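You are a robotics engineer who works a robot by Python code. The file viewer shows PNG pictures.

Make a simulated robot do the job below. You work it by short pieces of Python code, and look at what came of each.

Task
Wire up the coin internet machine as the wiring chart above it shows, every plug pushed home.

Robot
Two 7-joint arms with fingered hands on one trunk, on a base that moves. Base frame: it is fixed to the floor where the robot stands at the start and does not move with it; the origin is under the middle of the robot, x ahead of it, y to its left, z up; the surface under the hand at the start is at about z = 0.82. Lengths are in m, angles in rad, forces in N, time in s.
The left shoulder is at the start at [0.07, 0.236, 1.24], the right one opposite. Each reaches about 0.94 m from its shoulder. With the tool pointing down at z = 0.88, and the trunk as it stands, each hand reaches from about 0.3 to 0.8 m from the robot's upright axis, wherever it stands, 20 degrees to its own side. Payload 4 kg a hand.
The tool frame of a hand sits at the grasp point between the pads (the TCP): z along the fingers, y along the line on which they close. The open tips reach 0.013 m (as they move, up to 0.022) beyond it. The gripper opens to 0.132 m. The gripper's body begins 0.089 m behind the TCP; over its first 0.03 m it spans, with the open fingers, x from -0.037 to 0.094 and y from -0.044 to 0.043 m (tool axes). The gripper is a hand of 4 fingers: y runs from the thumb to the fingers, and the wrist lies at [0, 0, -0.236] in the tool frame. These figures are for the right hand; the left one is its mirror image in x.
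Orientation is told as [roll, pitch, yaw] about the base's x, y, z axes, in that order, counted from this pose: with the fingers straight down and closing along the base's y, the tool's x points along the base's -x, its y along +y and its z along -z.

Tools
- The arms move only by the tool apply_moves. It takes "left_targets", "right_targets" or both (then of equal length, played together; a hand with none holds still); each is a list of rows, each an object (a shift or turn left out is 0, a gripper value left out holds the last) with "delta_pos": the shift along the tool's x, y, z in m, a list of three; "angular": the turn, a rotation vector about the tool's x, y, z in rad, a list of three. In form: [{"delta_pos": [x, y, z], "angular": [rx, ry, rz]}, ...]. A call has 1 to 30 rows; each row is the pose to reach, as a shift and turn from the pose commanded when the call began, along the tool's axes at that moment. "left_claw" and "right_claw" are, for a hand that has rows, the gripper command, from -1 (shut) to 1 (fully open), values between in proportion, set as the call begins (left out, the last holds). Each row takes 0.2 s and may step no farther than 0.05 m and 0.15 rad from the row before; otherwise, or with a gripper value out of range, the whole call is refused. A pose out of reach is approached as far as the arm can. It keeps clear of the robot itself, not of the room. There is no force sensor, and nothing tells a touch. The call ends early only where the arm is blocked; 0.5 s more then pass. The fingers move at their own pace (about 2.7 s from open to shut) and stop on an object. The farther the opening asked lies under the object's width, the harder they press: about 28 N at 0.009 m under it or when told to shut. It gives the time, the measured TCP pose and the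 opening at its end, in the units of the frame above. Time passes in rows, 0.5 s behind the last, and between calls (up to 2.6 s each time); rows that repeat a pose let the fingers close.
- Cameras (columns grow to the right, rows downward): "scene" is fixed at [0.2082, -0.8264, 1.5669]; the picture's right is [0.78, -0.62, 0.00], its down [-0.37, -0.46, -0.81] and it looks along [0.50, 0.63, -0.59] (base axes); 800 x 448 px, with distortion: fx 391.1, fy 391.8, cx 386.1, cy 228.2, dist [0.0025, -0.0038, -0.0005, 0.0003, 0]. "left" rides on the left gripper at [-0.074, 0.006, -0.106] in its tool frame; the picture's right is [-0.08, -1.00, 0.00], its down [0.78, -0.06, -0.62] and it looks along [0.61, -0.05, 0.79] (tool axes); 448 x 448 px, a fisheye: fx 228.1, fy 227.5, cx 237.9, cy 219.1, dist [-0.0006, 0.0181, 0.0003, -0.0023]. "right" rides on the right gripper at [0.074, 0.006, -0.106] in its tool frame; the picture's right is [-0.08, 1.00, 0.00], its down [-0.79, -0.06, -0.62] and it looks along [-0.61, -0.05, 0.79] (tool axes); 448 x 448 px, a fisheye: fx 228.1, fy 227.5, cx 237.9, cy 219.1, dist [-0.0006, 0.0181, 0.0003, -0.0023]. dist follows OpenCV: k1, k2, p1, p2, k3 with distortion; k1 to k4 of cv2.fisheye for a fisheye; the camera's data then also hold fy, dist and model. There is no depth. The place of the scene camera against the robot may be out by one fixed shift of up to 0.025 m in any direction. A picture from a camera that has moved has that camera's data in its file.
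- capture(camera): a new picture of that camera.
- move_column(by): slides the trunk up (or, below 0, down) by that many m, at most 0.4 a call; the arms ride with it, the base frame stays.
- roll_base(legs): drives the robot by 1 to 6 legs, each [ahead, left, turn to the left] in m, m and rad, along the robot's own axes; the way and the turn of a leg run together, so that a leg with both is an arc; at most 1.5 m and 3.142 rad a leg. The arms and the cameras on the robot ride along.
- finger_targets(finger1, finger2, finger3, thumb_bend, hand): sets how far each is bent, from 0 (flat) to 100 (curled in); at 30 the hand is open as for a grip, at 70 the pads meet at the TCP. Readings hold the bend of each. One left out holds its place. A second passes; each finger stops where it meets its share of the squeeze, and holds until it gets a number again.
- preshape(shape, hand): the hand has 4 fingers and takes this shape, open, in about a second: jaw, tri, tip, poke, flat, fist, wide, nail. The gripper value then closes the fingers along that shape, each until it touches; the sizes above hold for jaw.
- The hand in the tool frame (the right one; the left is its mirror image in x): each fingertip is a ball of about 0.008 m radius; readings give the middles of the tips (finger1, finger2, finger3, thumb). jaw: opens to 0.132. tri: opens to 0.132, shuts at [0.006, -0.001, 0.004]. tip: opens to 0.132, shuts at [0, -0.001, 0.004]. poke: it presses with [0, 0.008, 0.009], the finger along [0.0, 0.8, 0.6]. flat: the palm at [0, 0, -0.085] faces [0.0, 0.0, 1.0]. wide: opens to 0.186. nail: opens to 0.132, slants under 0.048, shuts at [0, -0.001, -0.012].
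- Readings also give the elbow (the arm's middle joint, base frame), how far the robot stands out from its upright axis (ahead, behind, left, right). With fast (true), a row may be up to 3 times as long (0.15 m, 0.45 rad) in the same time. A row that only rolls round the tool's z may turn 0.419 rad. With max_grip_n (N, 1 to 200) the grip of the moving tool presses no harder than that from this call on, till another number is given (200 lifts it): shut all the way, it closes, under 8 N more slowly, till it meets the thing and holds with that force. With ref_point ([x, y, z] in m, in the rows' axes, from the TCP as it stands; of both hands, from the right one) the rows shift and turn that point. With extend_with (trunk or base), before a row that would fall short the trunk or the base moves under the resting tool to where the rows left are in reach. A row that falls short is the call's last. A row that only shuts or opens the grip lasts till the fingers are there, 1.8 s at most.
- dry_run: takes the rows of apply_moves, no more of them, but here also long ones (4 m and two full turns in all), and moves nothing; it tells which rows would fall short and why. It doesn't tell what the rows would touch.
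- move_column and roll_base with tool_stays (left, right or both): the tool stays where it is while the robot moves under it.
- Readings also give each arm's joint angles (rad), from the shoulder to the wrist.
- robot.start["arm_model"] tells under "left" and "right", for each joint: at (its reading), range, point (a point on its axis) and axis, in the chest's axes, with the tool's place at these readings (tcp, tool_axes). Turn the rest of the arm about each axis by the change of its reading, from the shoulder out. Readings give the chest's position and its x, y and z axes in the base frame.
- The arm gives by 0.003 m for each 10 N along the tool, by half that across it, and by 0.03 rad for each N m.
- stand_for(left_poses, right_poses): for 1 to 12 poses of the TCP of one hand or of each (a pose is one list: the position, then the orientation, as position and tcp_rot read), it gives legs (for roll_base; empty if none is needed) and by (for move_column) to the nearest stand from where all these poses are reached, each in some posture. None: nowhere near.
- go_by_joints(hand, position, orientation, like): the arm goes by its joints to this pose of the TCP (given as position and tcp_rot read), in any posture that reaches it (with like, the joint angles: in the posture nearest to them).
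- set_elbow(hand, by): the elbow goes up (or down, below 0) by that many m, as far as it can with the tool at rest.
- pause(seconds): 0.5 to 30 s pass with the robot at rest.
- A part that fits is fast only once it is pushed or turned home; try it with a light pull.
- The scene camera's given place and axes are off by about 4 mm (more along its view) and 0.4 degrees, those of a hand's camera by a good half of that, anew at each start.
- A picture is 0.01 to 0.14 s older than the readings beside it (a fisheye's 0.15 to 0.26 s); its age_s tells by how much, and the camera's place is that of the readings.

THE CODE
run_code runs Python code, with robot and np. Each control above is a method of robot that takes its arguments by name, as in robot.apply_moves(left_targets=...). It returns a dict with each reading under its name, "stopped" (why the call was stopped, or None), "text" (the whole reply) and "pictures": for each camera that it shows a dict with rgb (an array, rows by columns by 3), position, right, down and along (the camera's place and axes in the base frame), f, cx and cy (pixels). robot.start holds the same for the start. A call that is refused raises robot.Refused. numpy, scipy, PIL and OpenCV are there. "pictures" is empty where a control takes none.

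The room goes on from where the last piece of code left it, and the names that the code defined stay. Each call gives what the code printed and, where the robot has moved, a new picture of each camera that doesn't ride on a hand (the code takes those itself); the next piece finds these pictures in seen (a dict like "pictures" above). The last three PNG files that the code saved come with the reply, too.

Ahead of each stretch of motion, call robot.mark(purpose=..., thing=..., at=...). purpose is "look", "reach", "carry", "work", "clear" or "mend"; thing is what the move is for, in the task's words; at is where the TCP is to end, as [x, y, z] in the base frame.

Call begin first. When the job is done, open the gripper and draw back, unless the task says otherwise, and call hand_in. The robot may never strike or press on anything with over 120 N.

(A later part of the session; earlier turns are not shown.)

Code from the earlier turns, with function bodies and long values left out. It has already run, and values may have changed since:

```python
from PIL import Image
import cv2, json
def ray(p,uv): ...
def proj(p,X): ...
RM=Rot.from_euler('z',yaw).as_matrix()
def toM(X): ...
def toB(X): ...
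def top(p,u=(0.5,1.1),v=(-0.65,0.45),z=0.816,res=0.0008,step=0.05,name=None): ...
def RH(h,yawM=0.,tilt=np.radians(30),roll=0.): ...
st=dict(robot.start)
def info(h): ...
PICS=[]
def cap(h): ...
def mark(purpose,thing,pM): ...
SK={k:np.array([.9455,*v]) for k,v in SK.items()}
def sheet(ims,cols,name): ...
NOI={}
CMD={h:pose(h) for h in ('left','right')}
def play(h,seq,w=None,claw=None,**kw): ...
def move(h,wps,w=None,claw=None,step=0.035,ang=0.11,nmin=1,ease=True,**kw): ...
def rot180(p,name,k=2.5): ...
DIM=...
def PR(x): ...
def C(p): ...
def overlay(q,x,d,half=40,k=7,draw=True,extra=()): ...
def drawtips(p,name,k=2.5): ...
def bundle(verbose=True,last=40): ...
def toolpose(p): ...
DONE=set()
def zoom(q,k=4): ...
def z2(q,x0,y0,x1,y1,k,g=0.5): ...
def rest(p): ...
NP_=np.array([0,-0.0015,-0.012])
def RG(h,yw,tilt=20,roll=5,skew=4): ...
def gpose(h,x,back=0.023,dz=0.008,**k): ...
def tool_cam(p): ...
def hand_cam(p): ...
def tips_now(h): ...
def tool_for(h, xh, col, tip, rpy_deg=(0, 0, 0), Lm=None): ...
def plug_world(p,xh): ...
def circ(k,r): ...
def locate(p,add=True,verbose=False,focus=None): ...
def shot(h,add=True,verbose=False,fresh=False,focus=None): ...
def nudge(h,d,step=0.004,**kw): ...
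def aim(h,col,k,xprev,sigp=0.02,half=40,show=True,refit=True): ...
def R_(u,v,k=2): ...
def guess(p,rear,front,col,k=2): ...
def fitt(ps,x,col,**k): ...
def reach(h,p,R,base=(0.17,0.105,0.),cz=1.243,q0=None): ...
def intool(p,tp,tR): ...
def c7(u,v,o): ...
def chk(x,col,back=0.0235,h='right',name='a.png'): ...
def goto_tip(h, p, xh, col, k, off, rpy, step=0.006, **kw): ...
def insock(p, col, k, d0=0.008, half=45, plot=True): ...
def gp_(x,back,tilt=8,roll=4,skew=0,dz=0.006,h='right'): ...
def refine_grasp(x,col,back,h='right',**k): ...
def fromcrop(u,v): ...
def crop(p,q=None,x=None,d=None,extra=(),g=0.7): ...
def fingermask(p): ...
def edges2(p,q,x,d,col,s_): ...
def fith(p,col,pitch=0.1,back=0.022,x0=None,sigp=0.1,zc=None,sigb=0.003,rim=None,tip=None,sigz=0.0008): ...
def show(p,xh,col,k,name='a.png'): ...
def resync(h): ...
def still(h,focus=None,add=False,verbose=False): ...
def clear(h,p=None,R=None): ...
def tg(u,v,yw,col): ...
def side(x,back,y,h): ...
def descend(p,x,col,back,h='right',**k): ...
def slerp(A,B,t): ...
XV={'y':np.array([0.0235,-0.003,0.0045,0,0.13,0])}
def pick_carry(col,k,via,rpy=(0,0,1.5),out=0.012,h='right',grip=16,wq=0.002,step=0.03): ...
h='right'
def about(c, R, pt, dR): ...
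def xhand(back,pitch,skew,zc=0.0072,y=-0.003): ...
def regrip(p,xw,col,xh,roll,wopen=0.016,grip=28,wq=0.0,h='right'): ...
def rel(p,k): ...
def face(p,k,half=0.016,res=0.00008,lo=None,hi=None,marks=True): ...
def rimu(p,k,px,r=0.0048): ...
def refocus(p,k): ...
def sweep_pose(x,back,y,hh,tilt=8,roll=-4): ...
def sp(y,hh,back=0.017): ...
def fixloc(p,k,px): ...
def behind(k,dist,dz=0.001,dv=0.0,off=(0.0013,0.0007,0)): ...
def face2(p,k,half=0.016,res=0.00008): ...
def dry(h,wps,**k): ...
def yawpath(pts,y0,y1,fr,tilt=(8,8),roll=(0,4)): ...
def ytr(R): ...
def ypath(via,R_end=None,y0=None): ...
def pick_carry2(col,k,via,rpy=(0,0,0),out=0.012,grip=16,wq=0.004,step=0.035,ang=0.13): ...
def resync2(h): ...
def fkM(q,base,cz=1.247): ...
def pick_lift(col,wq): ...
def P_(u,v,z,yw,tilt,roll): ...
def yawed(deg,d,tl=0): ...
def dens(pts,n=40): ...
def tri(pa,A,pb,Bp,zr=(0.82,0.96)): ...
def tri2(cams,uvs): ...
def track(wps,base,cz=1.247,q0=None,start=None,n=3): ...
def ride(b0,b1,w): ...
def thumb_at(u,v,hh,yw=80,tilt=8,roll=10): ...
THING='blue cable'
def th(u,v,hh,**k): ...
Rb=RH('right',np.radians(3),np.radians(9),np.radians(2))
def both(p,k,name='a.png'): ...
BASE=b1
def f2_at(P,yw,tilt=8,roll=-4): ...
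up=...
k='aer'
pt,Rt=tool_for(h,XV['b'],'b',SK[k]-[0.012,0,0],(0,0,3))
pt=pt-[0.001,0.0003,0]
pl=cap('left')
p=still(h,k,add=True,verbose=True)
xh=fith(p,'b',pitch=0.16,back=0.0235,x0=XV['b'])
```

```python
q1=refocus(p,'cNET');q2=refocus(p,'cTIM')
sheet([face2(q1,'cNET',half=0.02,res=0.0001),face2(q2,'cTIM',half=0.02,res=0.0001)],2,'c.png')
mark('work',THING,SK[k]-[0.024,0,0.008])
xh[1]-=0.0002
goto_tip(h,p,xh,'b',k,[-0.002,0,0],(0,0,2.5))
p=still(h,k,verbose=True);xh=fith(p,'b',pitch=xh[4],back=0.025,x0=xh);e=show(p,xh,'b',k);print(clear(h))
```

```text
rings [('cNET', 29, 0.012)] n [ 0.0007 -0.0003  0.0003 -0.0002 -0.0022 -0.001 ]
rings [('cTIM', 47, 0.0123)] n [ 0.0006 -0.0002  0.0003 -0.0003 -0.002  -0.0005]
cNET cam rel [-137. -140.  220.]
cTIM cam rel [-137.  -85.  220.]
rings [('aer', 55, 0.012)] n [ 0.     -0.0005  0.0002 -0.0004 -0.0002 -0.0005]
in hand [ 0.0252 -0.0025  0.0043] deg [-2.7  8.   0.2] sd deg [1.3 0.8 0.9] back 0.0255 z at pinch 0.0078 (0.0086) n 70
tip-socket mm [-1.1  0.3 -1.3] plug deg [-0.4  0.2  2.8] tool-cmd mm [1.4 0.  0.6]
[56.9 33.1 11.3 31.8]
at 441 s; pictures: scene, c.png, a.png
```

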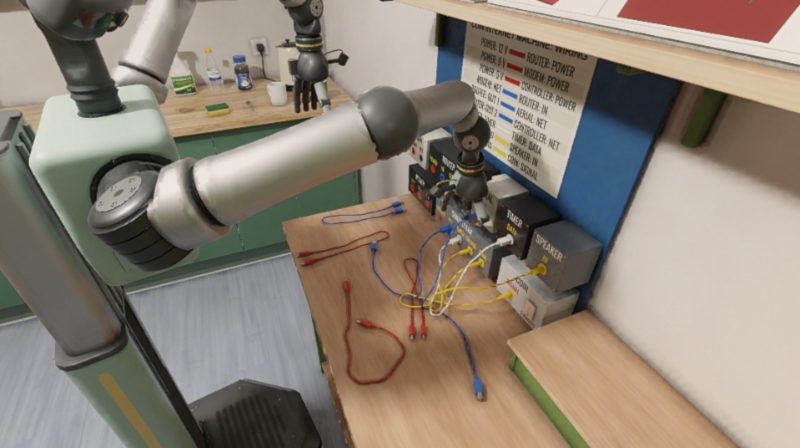

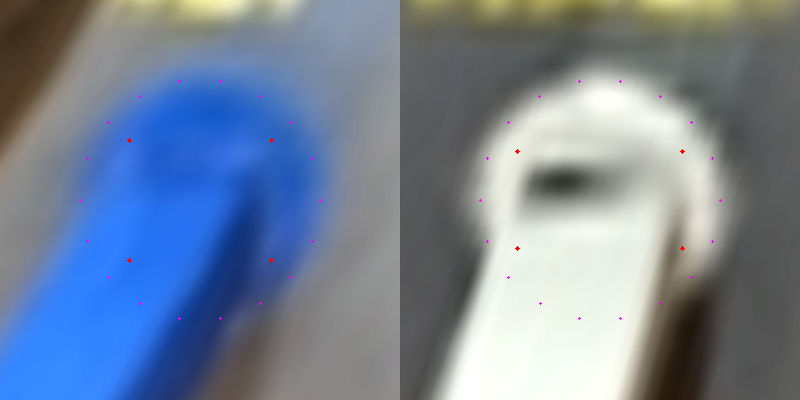

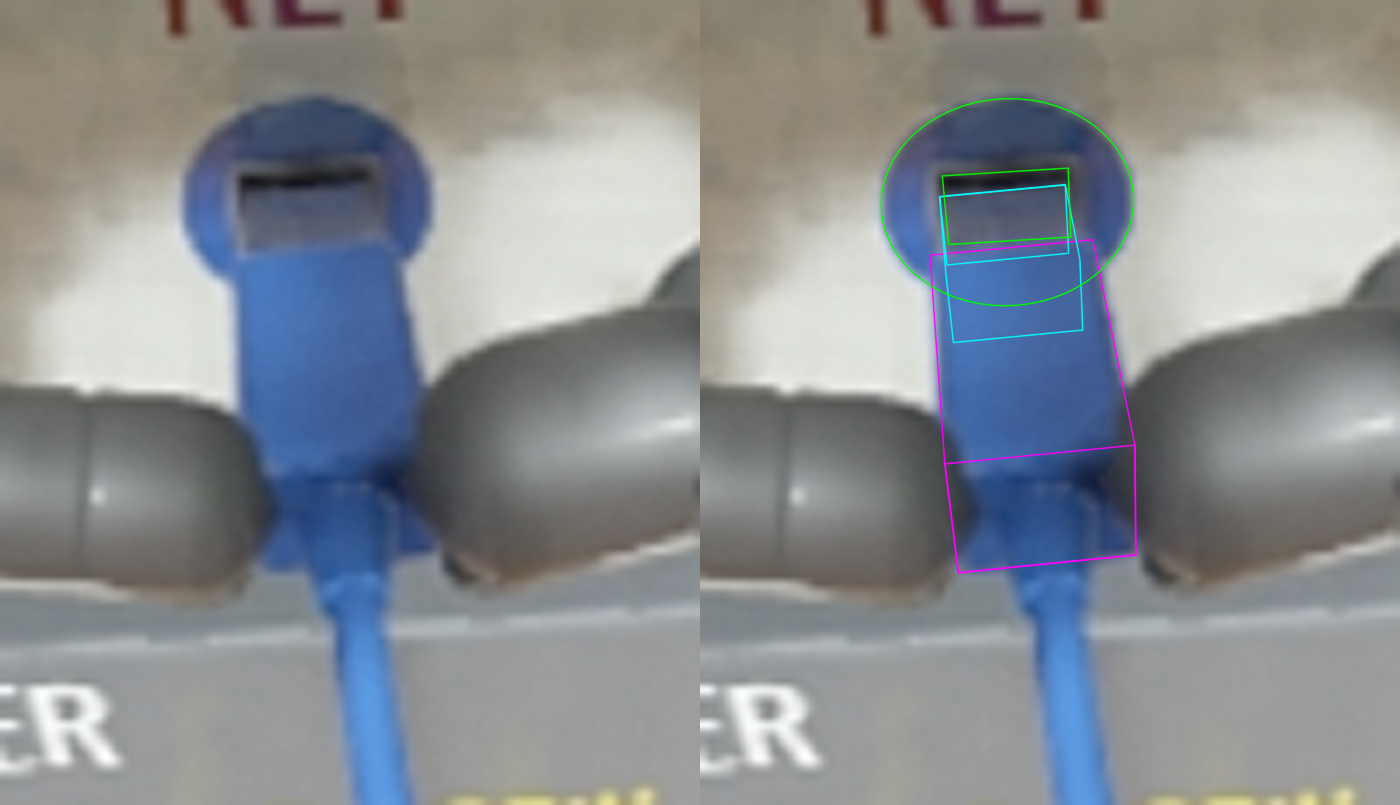

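```python
def sees(q,k):
    c=C(q);d=toM(c['position'])-SK[k];uv=proj(c,toB(SK[k]));return d,uv
L=[]
for q in PICS:
    if q['h']!='right' or q['id'] not in NOI:continue
    d,uv=sees(q,'cTIM')
    if 10<uv[0]<438 and 10<uv[1]<438 and np.linalg.norm(d)<0.36: L.append((q['id'],(d*1000).round(0),uv.round(0)))
print(len(PICS))
for l in L[-75:]:print(l)
```

```text
206
(59, array([-118., -107.,   87.]), array([386., 244.]))
(60, array([-117., -107.,   87.]), array([387., 242.]))
(61, array([-117., -107.,   88.]), array([387., 242.]))
(62, array([-117., -107.,   88.]), array([386., 242.]))
(63, array([-115., -109.,   87.]), array([386., 245.]))
(65, array([-201.,  222.,  123.]), array([ 72., 274.]))
(66, array([-192.,  194.,   59.]), array([116., 342.]))
(67, array([-189.,  198.,   41.]), array([116., 357.]))
(68, array([-133.,  -39.,   85.]), array([319., 269.]))
(69, array([-135.,  -40.,   78.]), array([315., 260.]))
(70, array([-132.,  -41.,   78.]), array([318., 257.]))
(71, array([-135.,  -40.,   63.]), array([319., 259.]))
(72, array([-125.,  -41.,   77.]), array([321., 253.]))
(73, array([-123.,  -43.,   77.]), array([321., 253.]))
(74, array([-121.,  -47.,   77.]), array([318., 253.]))
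(75, array([-118.,  -47.,   77.]), array([320., 250.]))
(76, array([-118.,  -50.,   78.]), array([319., 251.]))
(77, array([-118.,  -50.,   78.]), array([319., 251.]))
(78, array([-121., -127.,  102.]), array([357., 216.]))
(79, array([-120., -126.,   87.]), array([366., 232.]))
(80, array([-120., -127.,   86.]), array([367., 232.]))
(81, array([-116., -130.,   86.]), array([367., 233.]))
(82, array([-113., -130.,   86.]), array([369., 232.]))
(83, array([-113., -131.,   87.]), array([368., 231.]))
(84, array([-114., -130.,   86.]), array([368., 230.]))
(85, array([-121., -250.,  100.]), array([435., 206.]))
(86, array([-121., -250.,  100.]), array([436., 205.]))
(94, array([-130., -200.,  221.]), array([370., 167.]))
(95, array([-120., -199.,  222.]), array([376., 157.]))
(96, array([-115., -201.,  222.]), array([378., 155.]))
(97, array([-114., -203.,  223.]), array([376., 159.]))
(98, array([-115., -205.,  223.]), array([370., 165.]))
(99, array([-113., -204.,  224.]), array([375., 160.]))
(100, array([-114., -201.,  224.]), array([377., 156.]))
(101, array([-110., -200.,  223.]), array([379., 152.]))
(102, array([-108., -204.,  225.]), array([376., 156.]))
(103, array([-127., -190.,  220.]), array([387., 159.]))
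(104, array([-127., -190.,  218.]), array([387., 159.]))
(105, array([-125., -188.,  218.]), array([387., 160.]))
(106, array([-122., -188.,  219.]), array([388., 158.]))
(107, array([-128., -189.,  218.]), array([386., 161.]))
(108, array([-129., -189.,  219.]), array([385., 161.]))
(112, array([-172.,  -22.,  112.]), array([234., 262.]))
(113, array([-172.,  -20.,  111.]), array([232., 264.]))
(114, array([-131.,    0.,   86.]), array([241., 259.]))
(115, array([-124.,   -5.,   88.]), array([240., 251.]))
(116, array([-117.,   -8.,   86.]), array([238., 248.]))
(117, array([-114.,  -11.,   86.]), array([239., 246.]))
(118, array([-111.,  -11.,   88.]), array([237., 242.]))
(119, array([-125.,    3.,   82.]), array([235., 257.]))
(120, array([-123.,    3.,   82.]), array([236., 258.]))
(121, array([-125., -188.,  218.]), array([387., 160.]))
(122, array([-122., -188.,  219.]), array([388., 158.]))
(123, array([-129., -189.,  219.]), array([386., 160.]))
(124, array([-111.,  -11.,   88.]), array([237., 242.]))
(125, array([-125.,    2.,   82.]), array([237., 257.]))
(126, array([-123.,    3.,   82.]), array([236., 258.]))
(127, array([-129.,    2.,   83.]), array([237., 261.]))
(157, array([-276.,   34.,  139.]), array([388., 192.]))
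(158, array([-215., -108.,  155.]), array([ 11., 178.]))
(181, array([-192.,  -33.,   57.]), array([122., 321.]))
(182, array([-196.,  -36.,   41.]), array([118., 339.]))
(183, array([-195.,  -35.,   40.]), array([117., 340.]))
(184, array([-134.,   50.,   88.]), array([162., 265.]))
(185, array([-127.,   50.,   84.]), array([159., 259.]))
(186, array([-119.,   51.,   84.]), array([155., 253.]))
(187, array([-109.,   40.,   87.]), array([147., 243.]))
(188, array([-129.,   53.,   84.]), array([160., 262.]))
(189, array([-119.,   56.,   87.]), array([154., 257.]))
(190, array([-119.,   56.,   85.]), array([154., 259.]))
(191, array([-168.,   60.,  133.]), array([131., 237.]))
(202, array([-137.,  -85.,  221.]), array([300., 155.]))
(203, array([-137.,  -85.,  220.]), array([300., 154.]))
(204, array([-137.,  -85.,  220.]), array([300., 154.]))
(205, array([-126.,  -83.,  221.]), array([304., 153.]))
at 441 s; pictures: none, as the robot has not moved
```

```python
ims=[]
for i in (120,127,191,202,205):
    q=refocus(PICS[i],'cTIM');ims.append(face2(q,'cTIM',half=0.02,res=0.0001))
q=refocus(PICS[205],'timer');ims.append(face2(q,'timer',half=0.02,res=0.0001))
for kk in ('cSND','cCOIN'):
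    q=refocus(PICS[205],kk);ims.append(face(q,kk,half=0.02,res=0.0001))
sheet(ims,4,'c.png')
Image.fromarray(z2(PICS[205],85,270,265,330,8,0.9)).save('b.png')
```

```text
rings [('cTIM', 52, 0.0122)] n [ 0.0001 -0.0008  0.0005 -0.0006 -0.0006 -0.0006]
cTIM cam rel [-123.    3.   82.]
rings [('cTIM', 49, 0.0122)] n [ 0.0002 -0.0003  0.0004 -0.0003 -0.0006 -0.0002]
cTIM cam rel [-129.    2.   83.]
rings [('mPOW', 65, 0.0118), ('cPOW', 71, 0.0121)] n [-0.0008 -0.0011  0.0002 -0.0014 -0.0005  0.0003]
cTIM cam rel [-167.   60.  133.]
rings [('cTIM', 47, 0.0123)] n [ 0.0006 -0.0002  0.0003 -0.0003 -0.002  -0.0005]
cTIM cam rel [-137.  -85.  220.]
rings [('aer', 55, 0.012), ('cTIM', 46, 0.0123)] n [ 0.0003 -0.0005 -0.0002  0.0002 -0.0018 -0.0013]
cTIM cam rel [-126.  -83.  221.]
rings [('aer', 55, 0.012), ('timer', 24, 0.0125)] n [ 0.0003 -0.0005  0.0001 -0.0015 -0.0001  0.0006]
timer cam rel [-125.  109.   86.]
rings [('aer', 55, 0.012), ('cSND', 51, 0.0124)] n [ 0.0002 -0.0005 -0.0001  0.0004 -0.0015 -0.0006]
cSND cam rel [-126.  -28.  221.]
rings [('aer', 55, 0.012), ('cCOIN', 44, 0.0124)] n [ 0.0003 -0.0005 -0.0001  0.0008 -0.0014 -0.0003]
cCOIN cam rel [-125.   27.  221.]
at 441 s; pictures: c.png, b.png
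```

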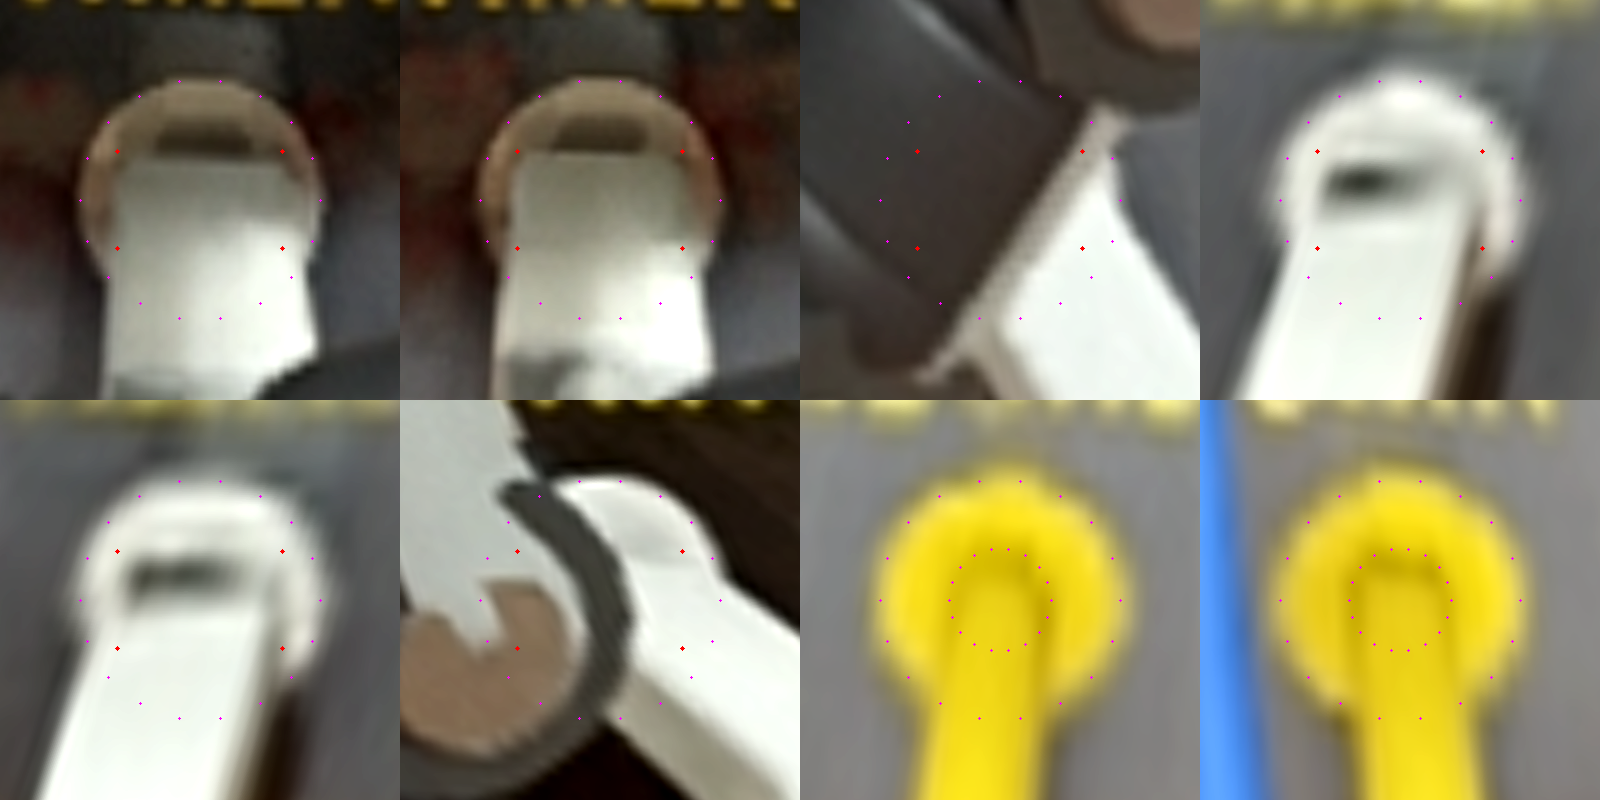

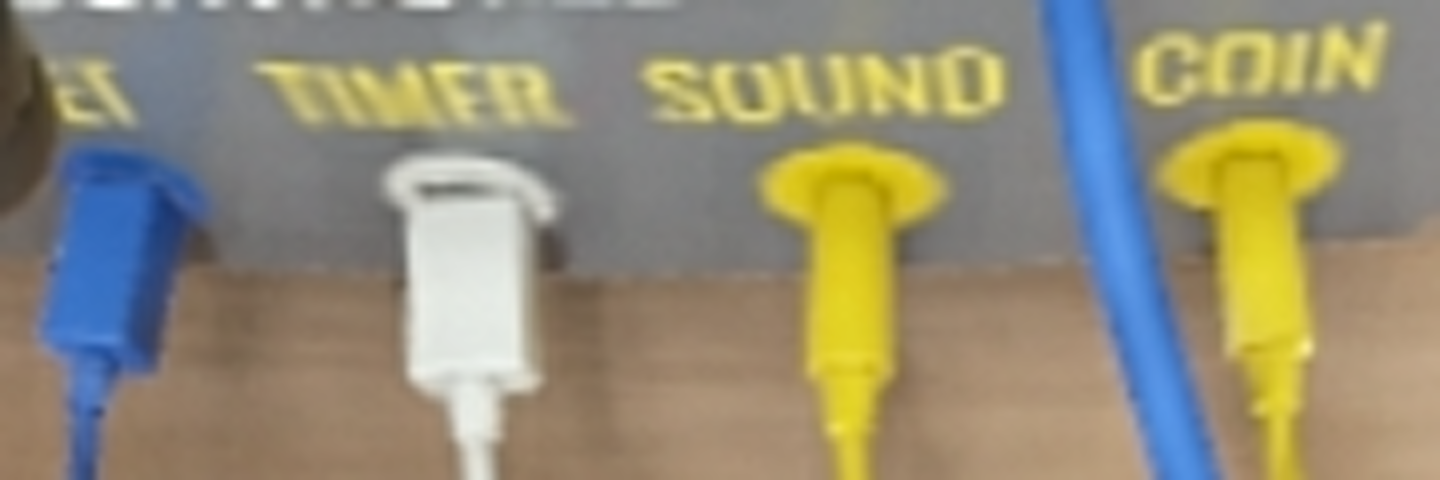

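```python
ims=[]
for i,kk,col in ((127,'cTIM','w'),(202,'cTIM','w'),(205,'cTIM','w'),(205,'cNET','b'),(205,'cSND','y'),(205,'cCOIN','y'),(205,'coin','y'),(103,'cSND','y'),(103,'cCOIN','y')):
    q=refocus(PICS[i],kk);xw=insock(q,col,kk,d0=0.0015,plot=False)
    ims.append(cv2.resize(overlay(C(q),xw,DIM[col],half=45 if i==127 else 22,k=8,extra=[circ(kk,0.012)]),(440,440)))
sheet(ims,3,'c.png')
```

```text
rings [('cTIM', 49, 0.0122)] n [ 0.0002 -0.0003  0.0004 -0.0003 -0.0006 -0.0002]
cTIM gap mm 1.3 (sd 0.6) pitch 9.2 (sd 0.5) yaw -1.2 n 87
rings [('cTIM', 47, 0.0123)] n [ 0.0006 -0.0002  0.0003 -0.0003 -0.002  -0.0005]
cTIM gap mm 2.8 (sd 0.4) pitch -4.0 (sd 3.0) yaw 7.3 n 69
rings [('aer', 55, 0.012), ('cTIM', 46, 0.0123)] n [ 0.0003 -0.0005 -0.0002  0.0002 -0.0018 -0.0013]
cTIM gap mm 2.5 (sd 0.4) pitch -4.9 (sd 3.0) yaw 7.1 n 66
rings [('aer', 55, 0.012)] n [ 0.     -0.0004  0.0002 -0.0004 -0.0002 -0.0005]
cNET gap mm 2.0 (sd 0.4) pitch -3.0 (sd 2.6) yaw 0.2 n 65
rings [('aer', 55, 0.012), ('cSND', 51, 0.0124)] n [ 0.0002 -0.0005 -0.0001  0.0004 -0.0015 -0.0006]
cSND gap mm 0.9 (sd 0.7) pitch 1.2 (sd 3.3) yaw 0.3 n 49
rings [('aer', 55, 0.012), ('cCOIN', 44, 0.0124)] n [ 0.0003 -0.0005 -0.0001  0.0008 -0.0014 -0.0003]
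cCOIN gap mm 1.2 (sd 0.6) pitch 0.5 (sd 3.3) yaw -0.1 n 48
rings [('aer', 55, 0.012), ('coin', 42, 0.0118)] n [ 0.0003 -0.0006 -0.0001  0.0014 -0.0008 -0.0002]
coin gap mm 0.9 (sd 0.6) pitch -0.1 (sd 2.8) yaw -1.4 n 45
rings [('cSND', 45, 0.0124)] n [ 0.0004 -0.0001  0.0002  0.0001 -0.0011 -0.0004]
cSND gap mm 0.6 (sd 0.6) pitch 0.2 (sd 2.9) yaw 0.3 n 48
rings [('cCOIN', 49, 0.0125)] n [ 0.0004 -0.0001  0.0002 -0.0002 -0.0011 -0.0003]
cCOIN gap mm 1.9 (sd 0.6) pitch 0.9 (sd 3.1) yaw -0.2 n 52
at 441 s; pictures: c.png
```

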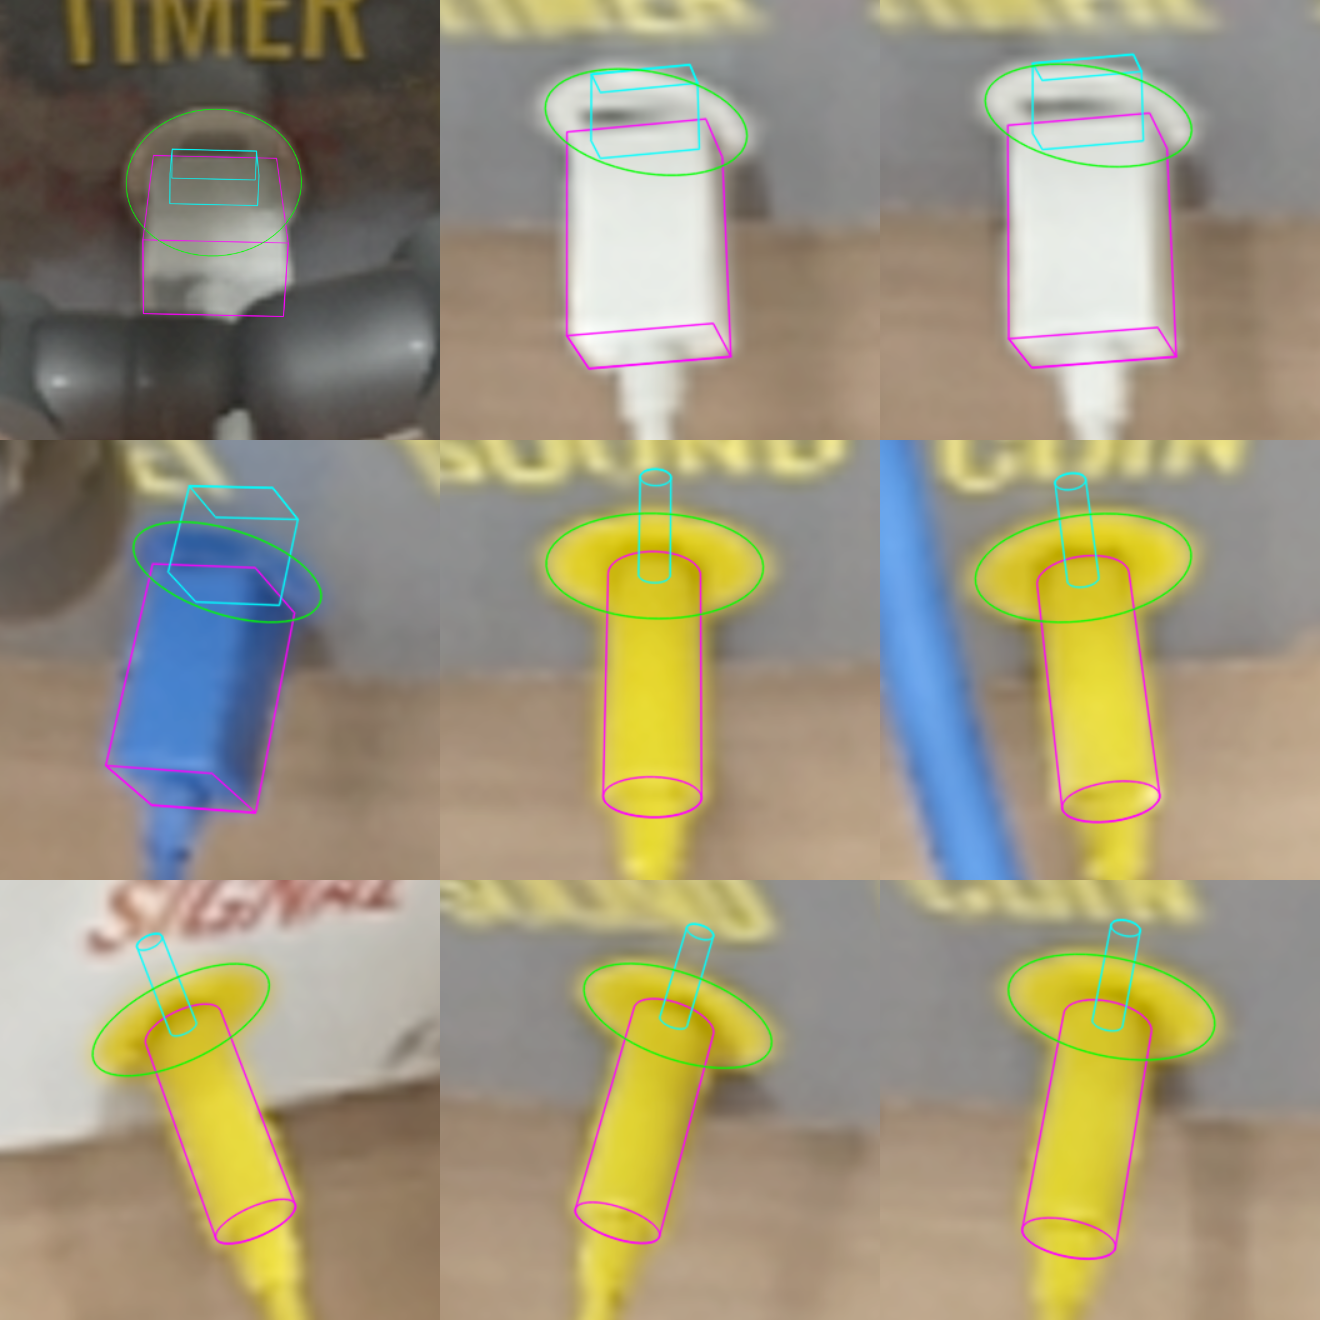

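```python
cA,RA=CMD[h];cA=cA.copy();pin=cA+RA@NP_
play(h,[yawed(0,[0,0,0.9]),yawed(0,[2.5,0,0.9]),yawed(0,[5,0,0.9])])
play(h,[yawed(0,[7,0.2,0.9],-0.3),yawed(0,[9.5,0.6,0.9],-0.6),yawed(0,[11.5,0.6,0.9],-1)],w=0.0,max_grip_n=24)
p=still(h,k,verbose=True);print(rel(p,k),clear(h,*toolpose(p)),((toolpose(p)[0]-CMD[h][0])*1000).round(1));info(h)
xw=insock(p,'b',k,d0=0.005)
for i in (202,205):
    q=refocus(PICS[i],'timer');insock(q,'w','timer',d0=0.0015,plot=False)
```

```text
rings [('aer', 55, 0.0121), ('cPOW', 52, 0.0121)] n [ 0.0003 -0.0004 -0.0002 -0.0001 -0.0012 -0.0021]
[-30.7  -0.3   4.2] [47.  23.2  1.3 22.1] [-1.7 -0.3  0.9]
right t 443.3 M [ 0.9107 -0.0639  0.9995] rpy [ 0.035  -0.123   0.0352] w 0.0077 bend [27.0, 73.0, 26.0, 90.0] q [ 1.92  0.3  -2.19  1.   -1.19  0.48  0.85] elb [ 0.6111 -0.2075  1.3462]
aer gap mm 5.2 (sd 0.5) pitch -0.4 (sd 1.0) yaw 2.0 n 80
rings [('timer', 26, 0.012)] n [ 0.0005  0.0003  0.0001  0.0001 -0.0005  0.0009]
timer gap mm 1.5 (sd 0.6) pitch -1.5 (sd 1.2) yaw 0.2 n 57
rings [('aer', 55, 0.012), ('timer', 24, 0.0125)] n [ 0.0003 -0.0005  0.0001 -0.0015 -0.0001  0.0006]
timer gap mm 1.5 (sd 0.4) pitch -0.7 (sd 0.8) yaw -0.1 n 78
at 443 s; pictures: scene, a.png
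```

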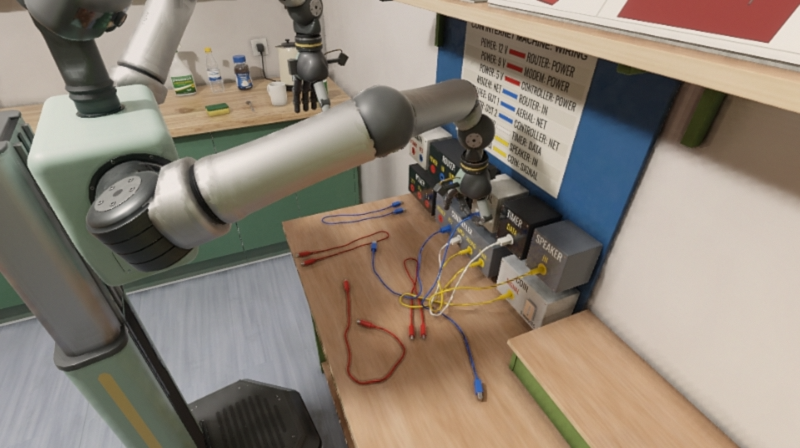

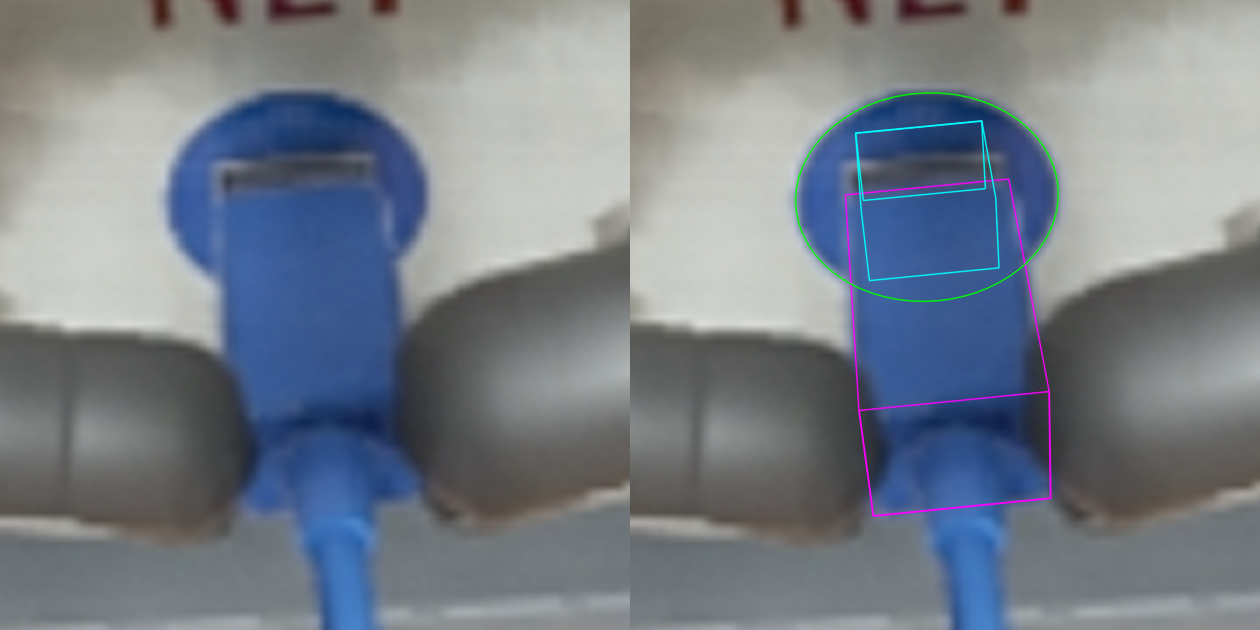

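```python
def press_behind(k,col,gap,dz=0.0012,dv=0.0006,push=17.5,Rb_=None,unload=None):
    global Rb,cA,RA,pin
    Rb=RH('right',np.radians(3),np.radians(9),np.radians(2)) if Rb_ is None else Rb_
    if unload is not None:play(h,[unload],w=0.021)
    move(h,[behind(k,DIM[col]['L']+gap+0.009,dz,dv)],step=0.006,ang=0.05)
    cA,RA=CMD[h];cA=cA.copy();pin=cA+RA@NP_
    play(h,[CMD[h]],w=0.0,max_grip_n=28)
    s=push/16.5
    play(h,[yawed(0,[3,0.3,0]),yawed(0,[7*s,0.8,0],-0.5),yawed(0,[11*s,0.0,-0.3],-1),yawed(0,[14*s,1.0,-0.3],-1.5),yawed(0,[push,0.4,-0.5],-2)])
    p=still(h,k,verbose=True);print(rel(p,k),clear(h,*toolpose(p)),((toolpose(p)[0]-CMD[h][0])*1000).round(1))
    insock(p,col,k,d0=0.002,plot=False);both(p,k);return p
play(h,[yawed(0,[8.5,0.6,0.9],-0.3)]);play(h,[CMD[h]],w=0.021)
p=press_behind(k,'b',0.005)
```

```text
rings [('OUT1', 49, 0.0121), ('aer', 48, 0.0119)] n [-0.0007 -0.0009 -0.0001 -0.      0.0005 -0.0008]
[-33.3   0.6   0.5] [49.8 25.2  5.2 24.7] [-9.1  0.3 -0.2]
aer gap mm 0.6 (sd 0.5) pitch -0.8 (sd 1.9) yaw -1.0 n 52
aer cam rel [-118.    0.   85.]
at 450 s; pictures: scene, a.png
```

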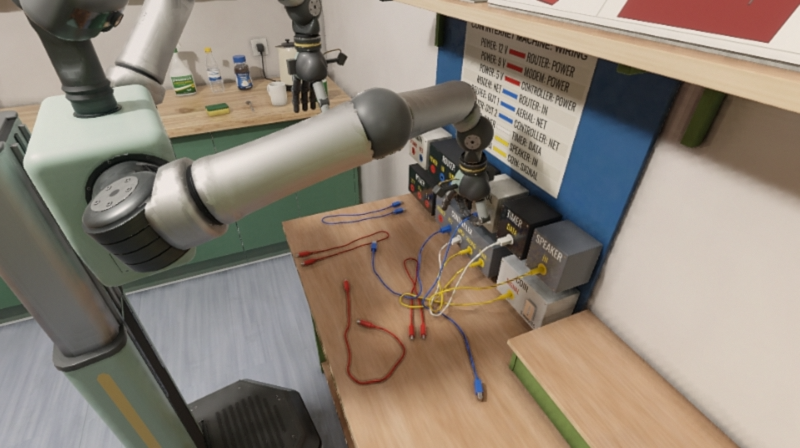

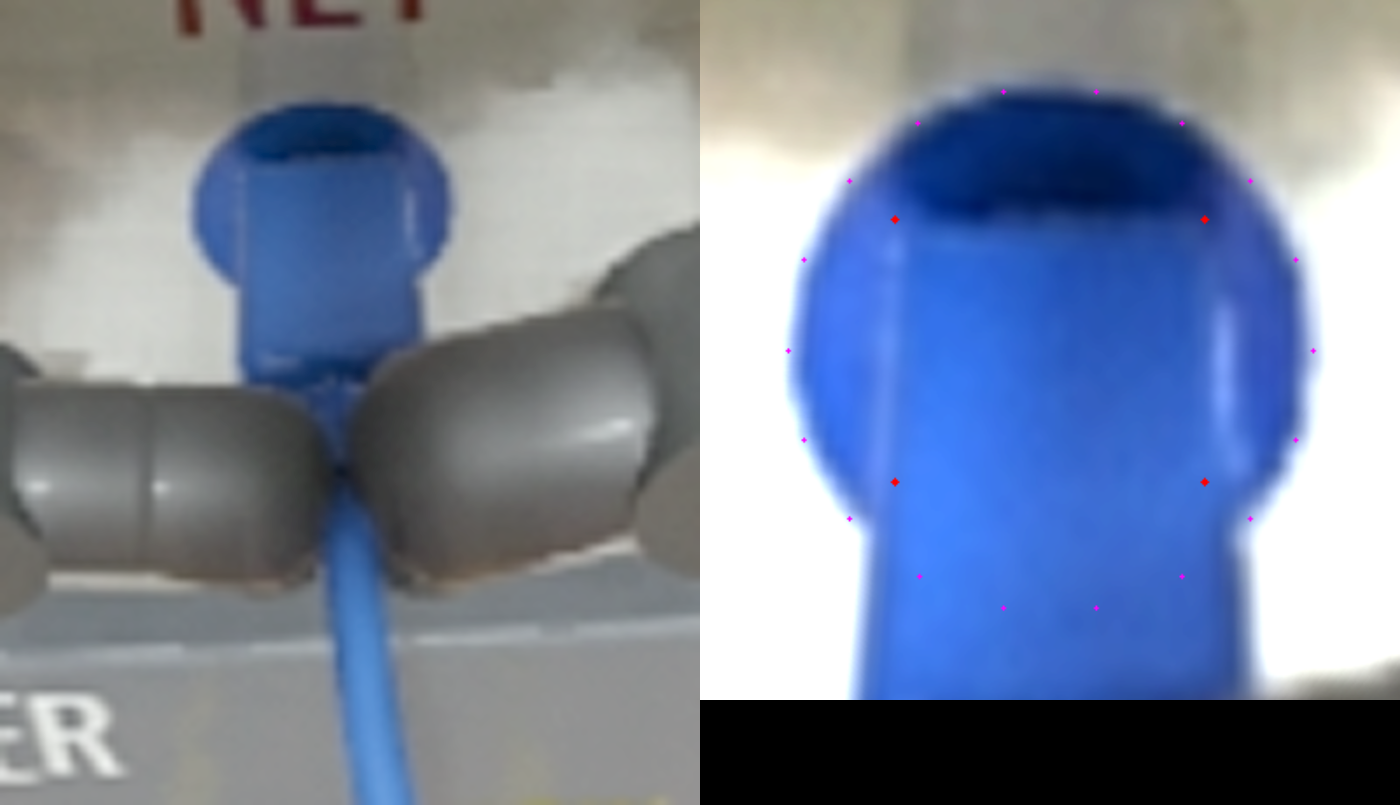

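```python
play(h,[yawed(0,[11,0.4,-0.2],-1),yawed(0,[5.5,0.2,0.3],0),yawed(0,[4,0.2,0.3],0.3)])
p=still(h,k,verbose=True);print(rel(p,k),((toolpose(p)[0]-CMD[h][0])*1000).round(1));insock(p,'b',k,d0=0.001,plot=False);both(p,k)
```

```text
rings [('aer', 34, 0.012), ('cPOW', 44, 0.0118)] n [ 0.0003 -0.0004  0.0008 -0.0008 -0.0007 -0.0001]
[-36.5  -0.9   1.8] [ 1.4 -1.   0.3]
aer gap mm 0.8 (sd 0.5) pitch -0.8 (sd 1.9) yaw 3.2 n 75
aer cam rel [-126.   -1.   82.]
at 452 s; pictures: scene, a.png
```

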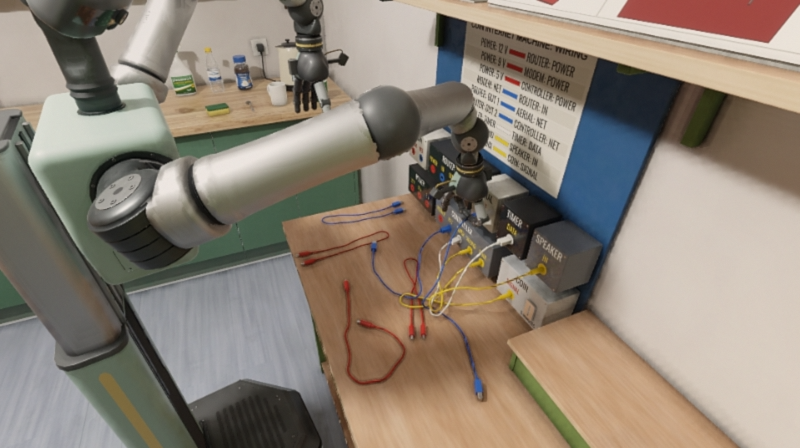

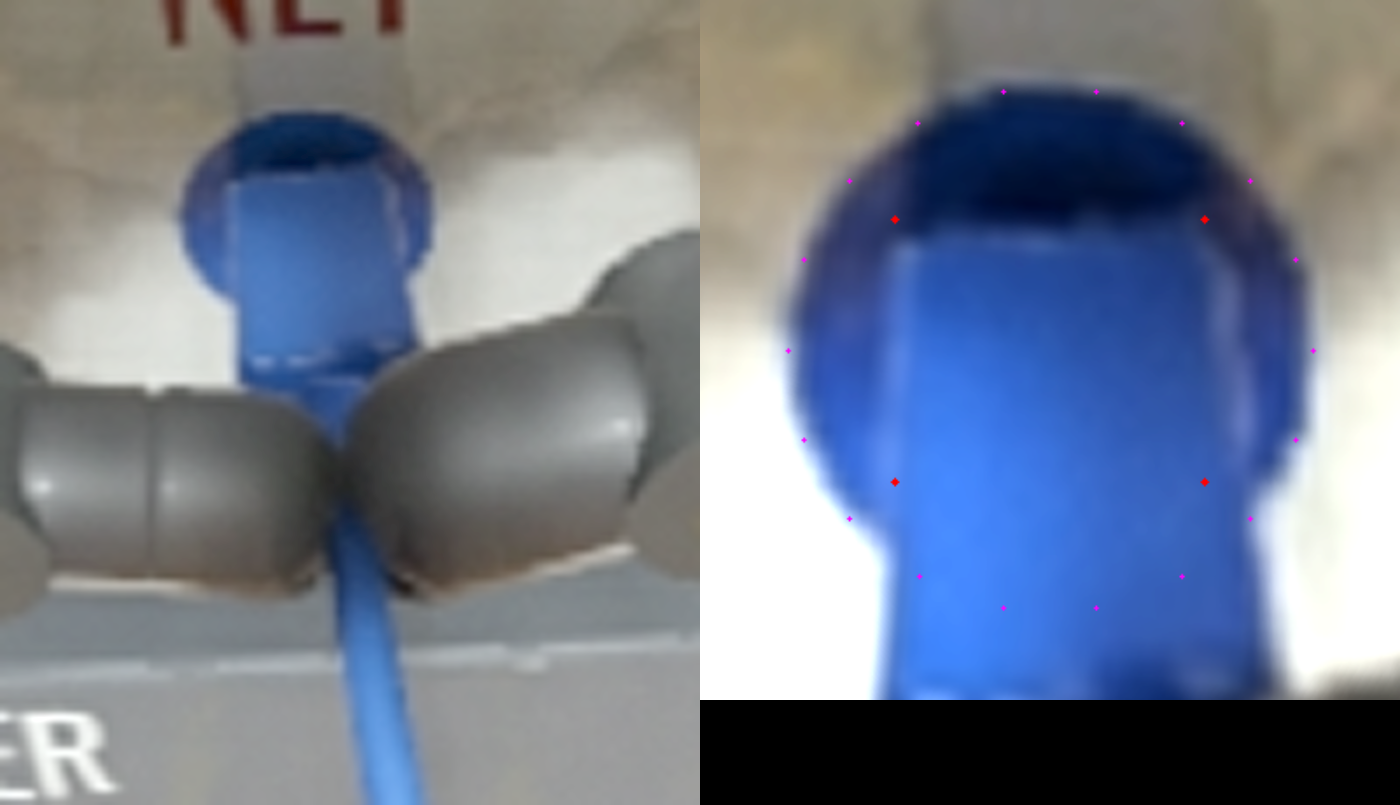

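```python
play(h,[yawed(0,[9,1.2,0],-0.3),yawed(0,[14,0.8,-0.4],-1.5),yawed(0,[16,0.4,-0.5],-2),yawed(0,[12,0.9,-0.4],-1),yawed(0,[7.5,1.4,-0.3],0)])
mark('clear',THING,SK[k]+[-0.09,0,0.01])
play(h,[CMD[h]],w=0.021)
p=still(h,k,verbose=True);print(rel(p,k),((toolpose(p)[0]-CMD[h][0])*1000).round(1));insock(p,'b',k,d0=0.001,plot=False);both(p,k);rot180(p,'b.png',2)
```

```text
rings [('aer', 39, 0.012), ('cPOW', 54, 0.0117)] n [ 0.0002 -0.0004  0.0003 -0.0005 -0.0006 -0.0006]
[-33.5   0.6   1. ] [ 0.7 -0.7  0.1]
aer gap mm 0.9 (sd 0.4) pitch 1.0 (sd 0.7) yaw -0.3 n 100
aer cam rel [-121.    0.   83.]
at 456 s; pictures: scene, a.png, b.png
```

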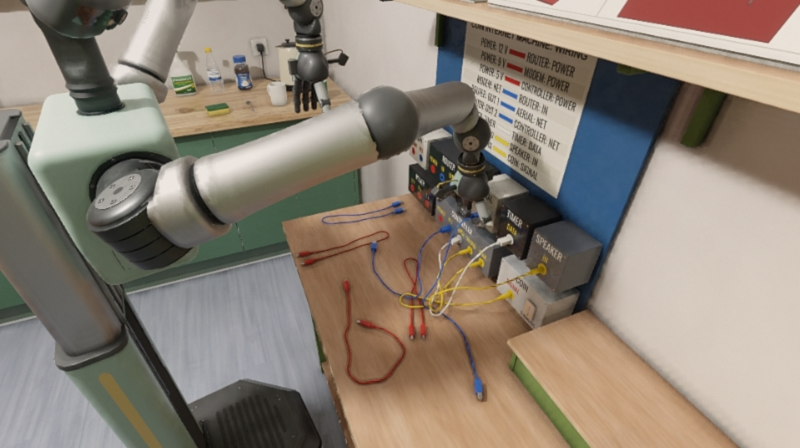

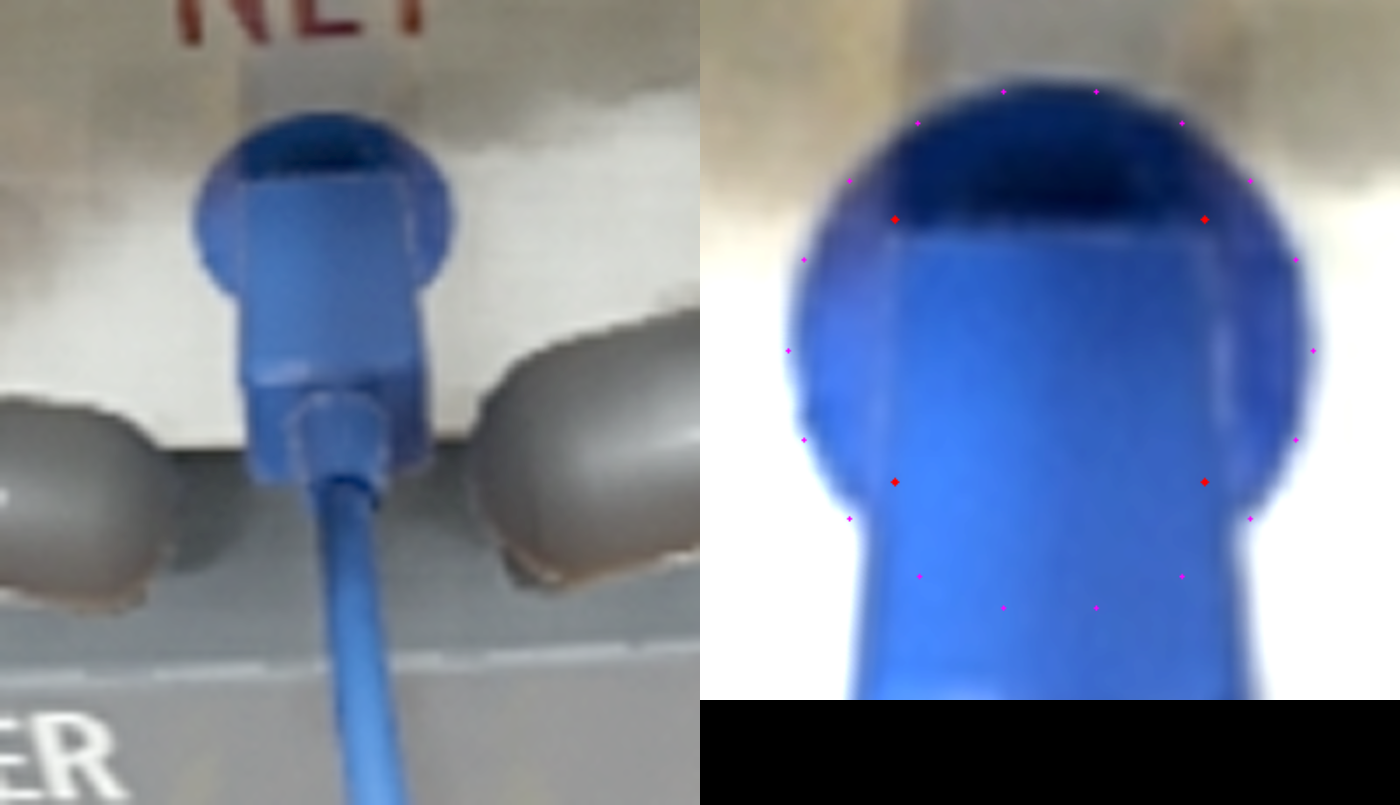

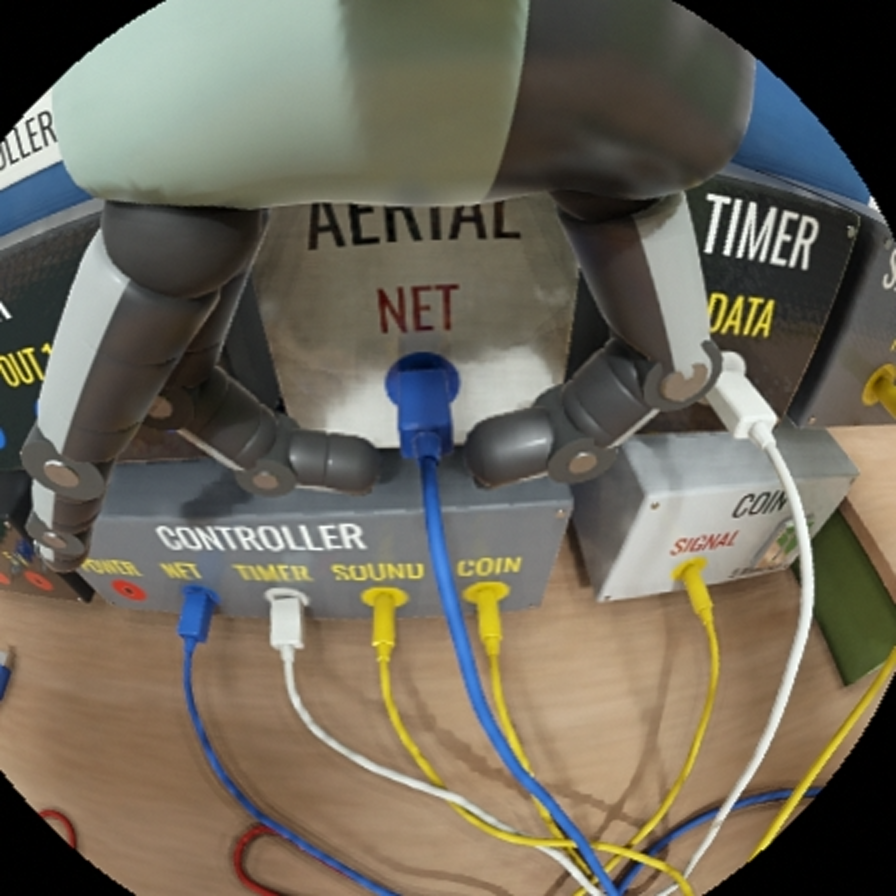

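```python
DONE.add('aer')
def in_tool(p,px,xplane):
    c=C(p);tp,tR=toolpose(p);o=tR.T@(toM(c['position'])-tp);d=tR.T@(RM.T@ray(c,R_(*px,2)))
    return (o+d*(xplane-o[0])/d[0])
for nm,px,xp in [('f2 ball',(355,460),0),('f2 DIP',(262,480),0.0095),('f2 DIP rim',(233,478),0.0095),('f2 DIP low',(264,496),0.0095),('f2 PIP',(158,408),0.0105),('th ball',(497,452),0),('th DIP',(585,461),0.0105),('th DIP rim',(619,455),0.0105),('th low',(583,482),0.0105),('th PIP',(685,377),0.012),('f1 DIP',(62,541),0.0325),('f1 PIP',(62,471),0.0335)]:
    print(nm,(in_tool(p,px,xp)*1000).round(1))
print(np.array(st['right_fingertips'])*1000)
q=PICS[190];print(q['tips']*1000);rot180(q,'a.png',2);rot180(PICS[188],'b.png',2);rot180(PICS[187],'c.png',2)
```

```text
f2 ball [  0.   16.7 -11. ]
f2 DIP [  9.5  39.3 -17.4]
f2 DIP rim [  9.5  46.6 -19. ]
f2 DIP low [  9.5  40.8 -10.3]
f2 PIP [ 10.5  54.9 -46.1]
th ball [  0.  -21.4 -10.6]
th DIP [ 10.5 -41.8 -18. ]
th DIP rim [ 10.5 -51.2 -19.6]
th low [ 10.5 -44.2  -8.4]
th PIP [ 12.  -57.3 -48.3]
f1 DIP [ 32.5  85.  -29. ]
f1 PIP [ 33.5  63.4 -55.9]
[[ 23.  102.6 -12.5]
 [ -0.5  18.1 -10.9]
 [-22.4 102.  -11.8]
 [  0.1 -20.6 -12.8]]
[[ 22.8  96.1  -6.8]
 [  0.2   5.9 -10.4]
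 [-22.8  97.1  -7.4]
 [  0.1 -10.4 -13.2]]
at 456 s; pictures: a.png, b.png, c.png
```

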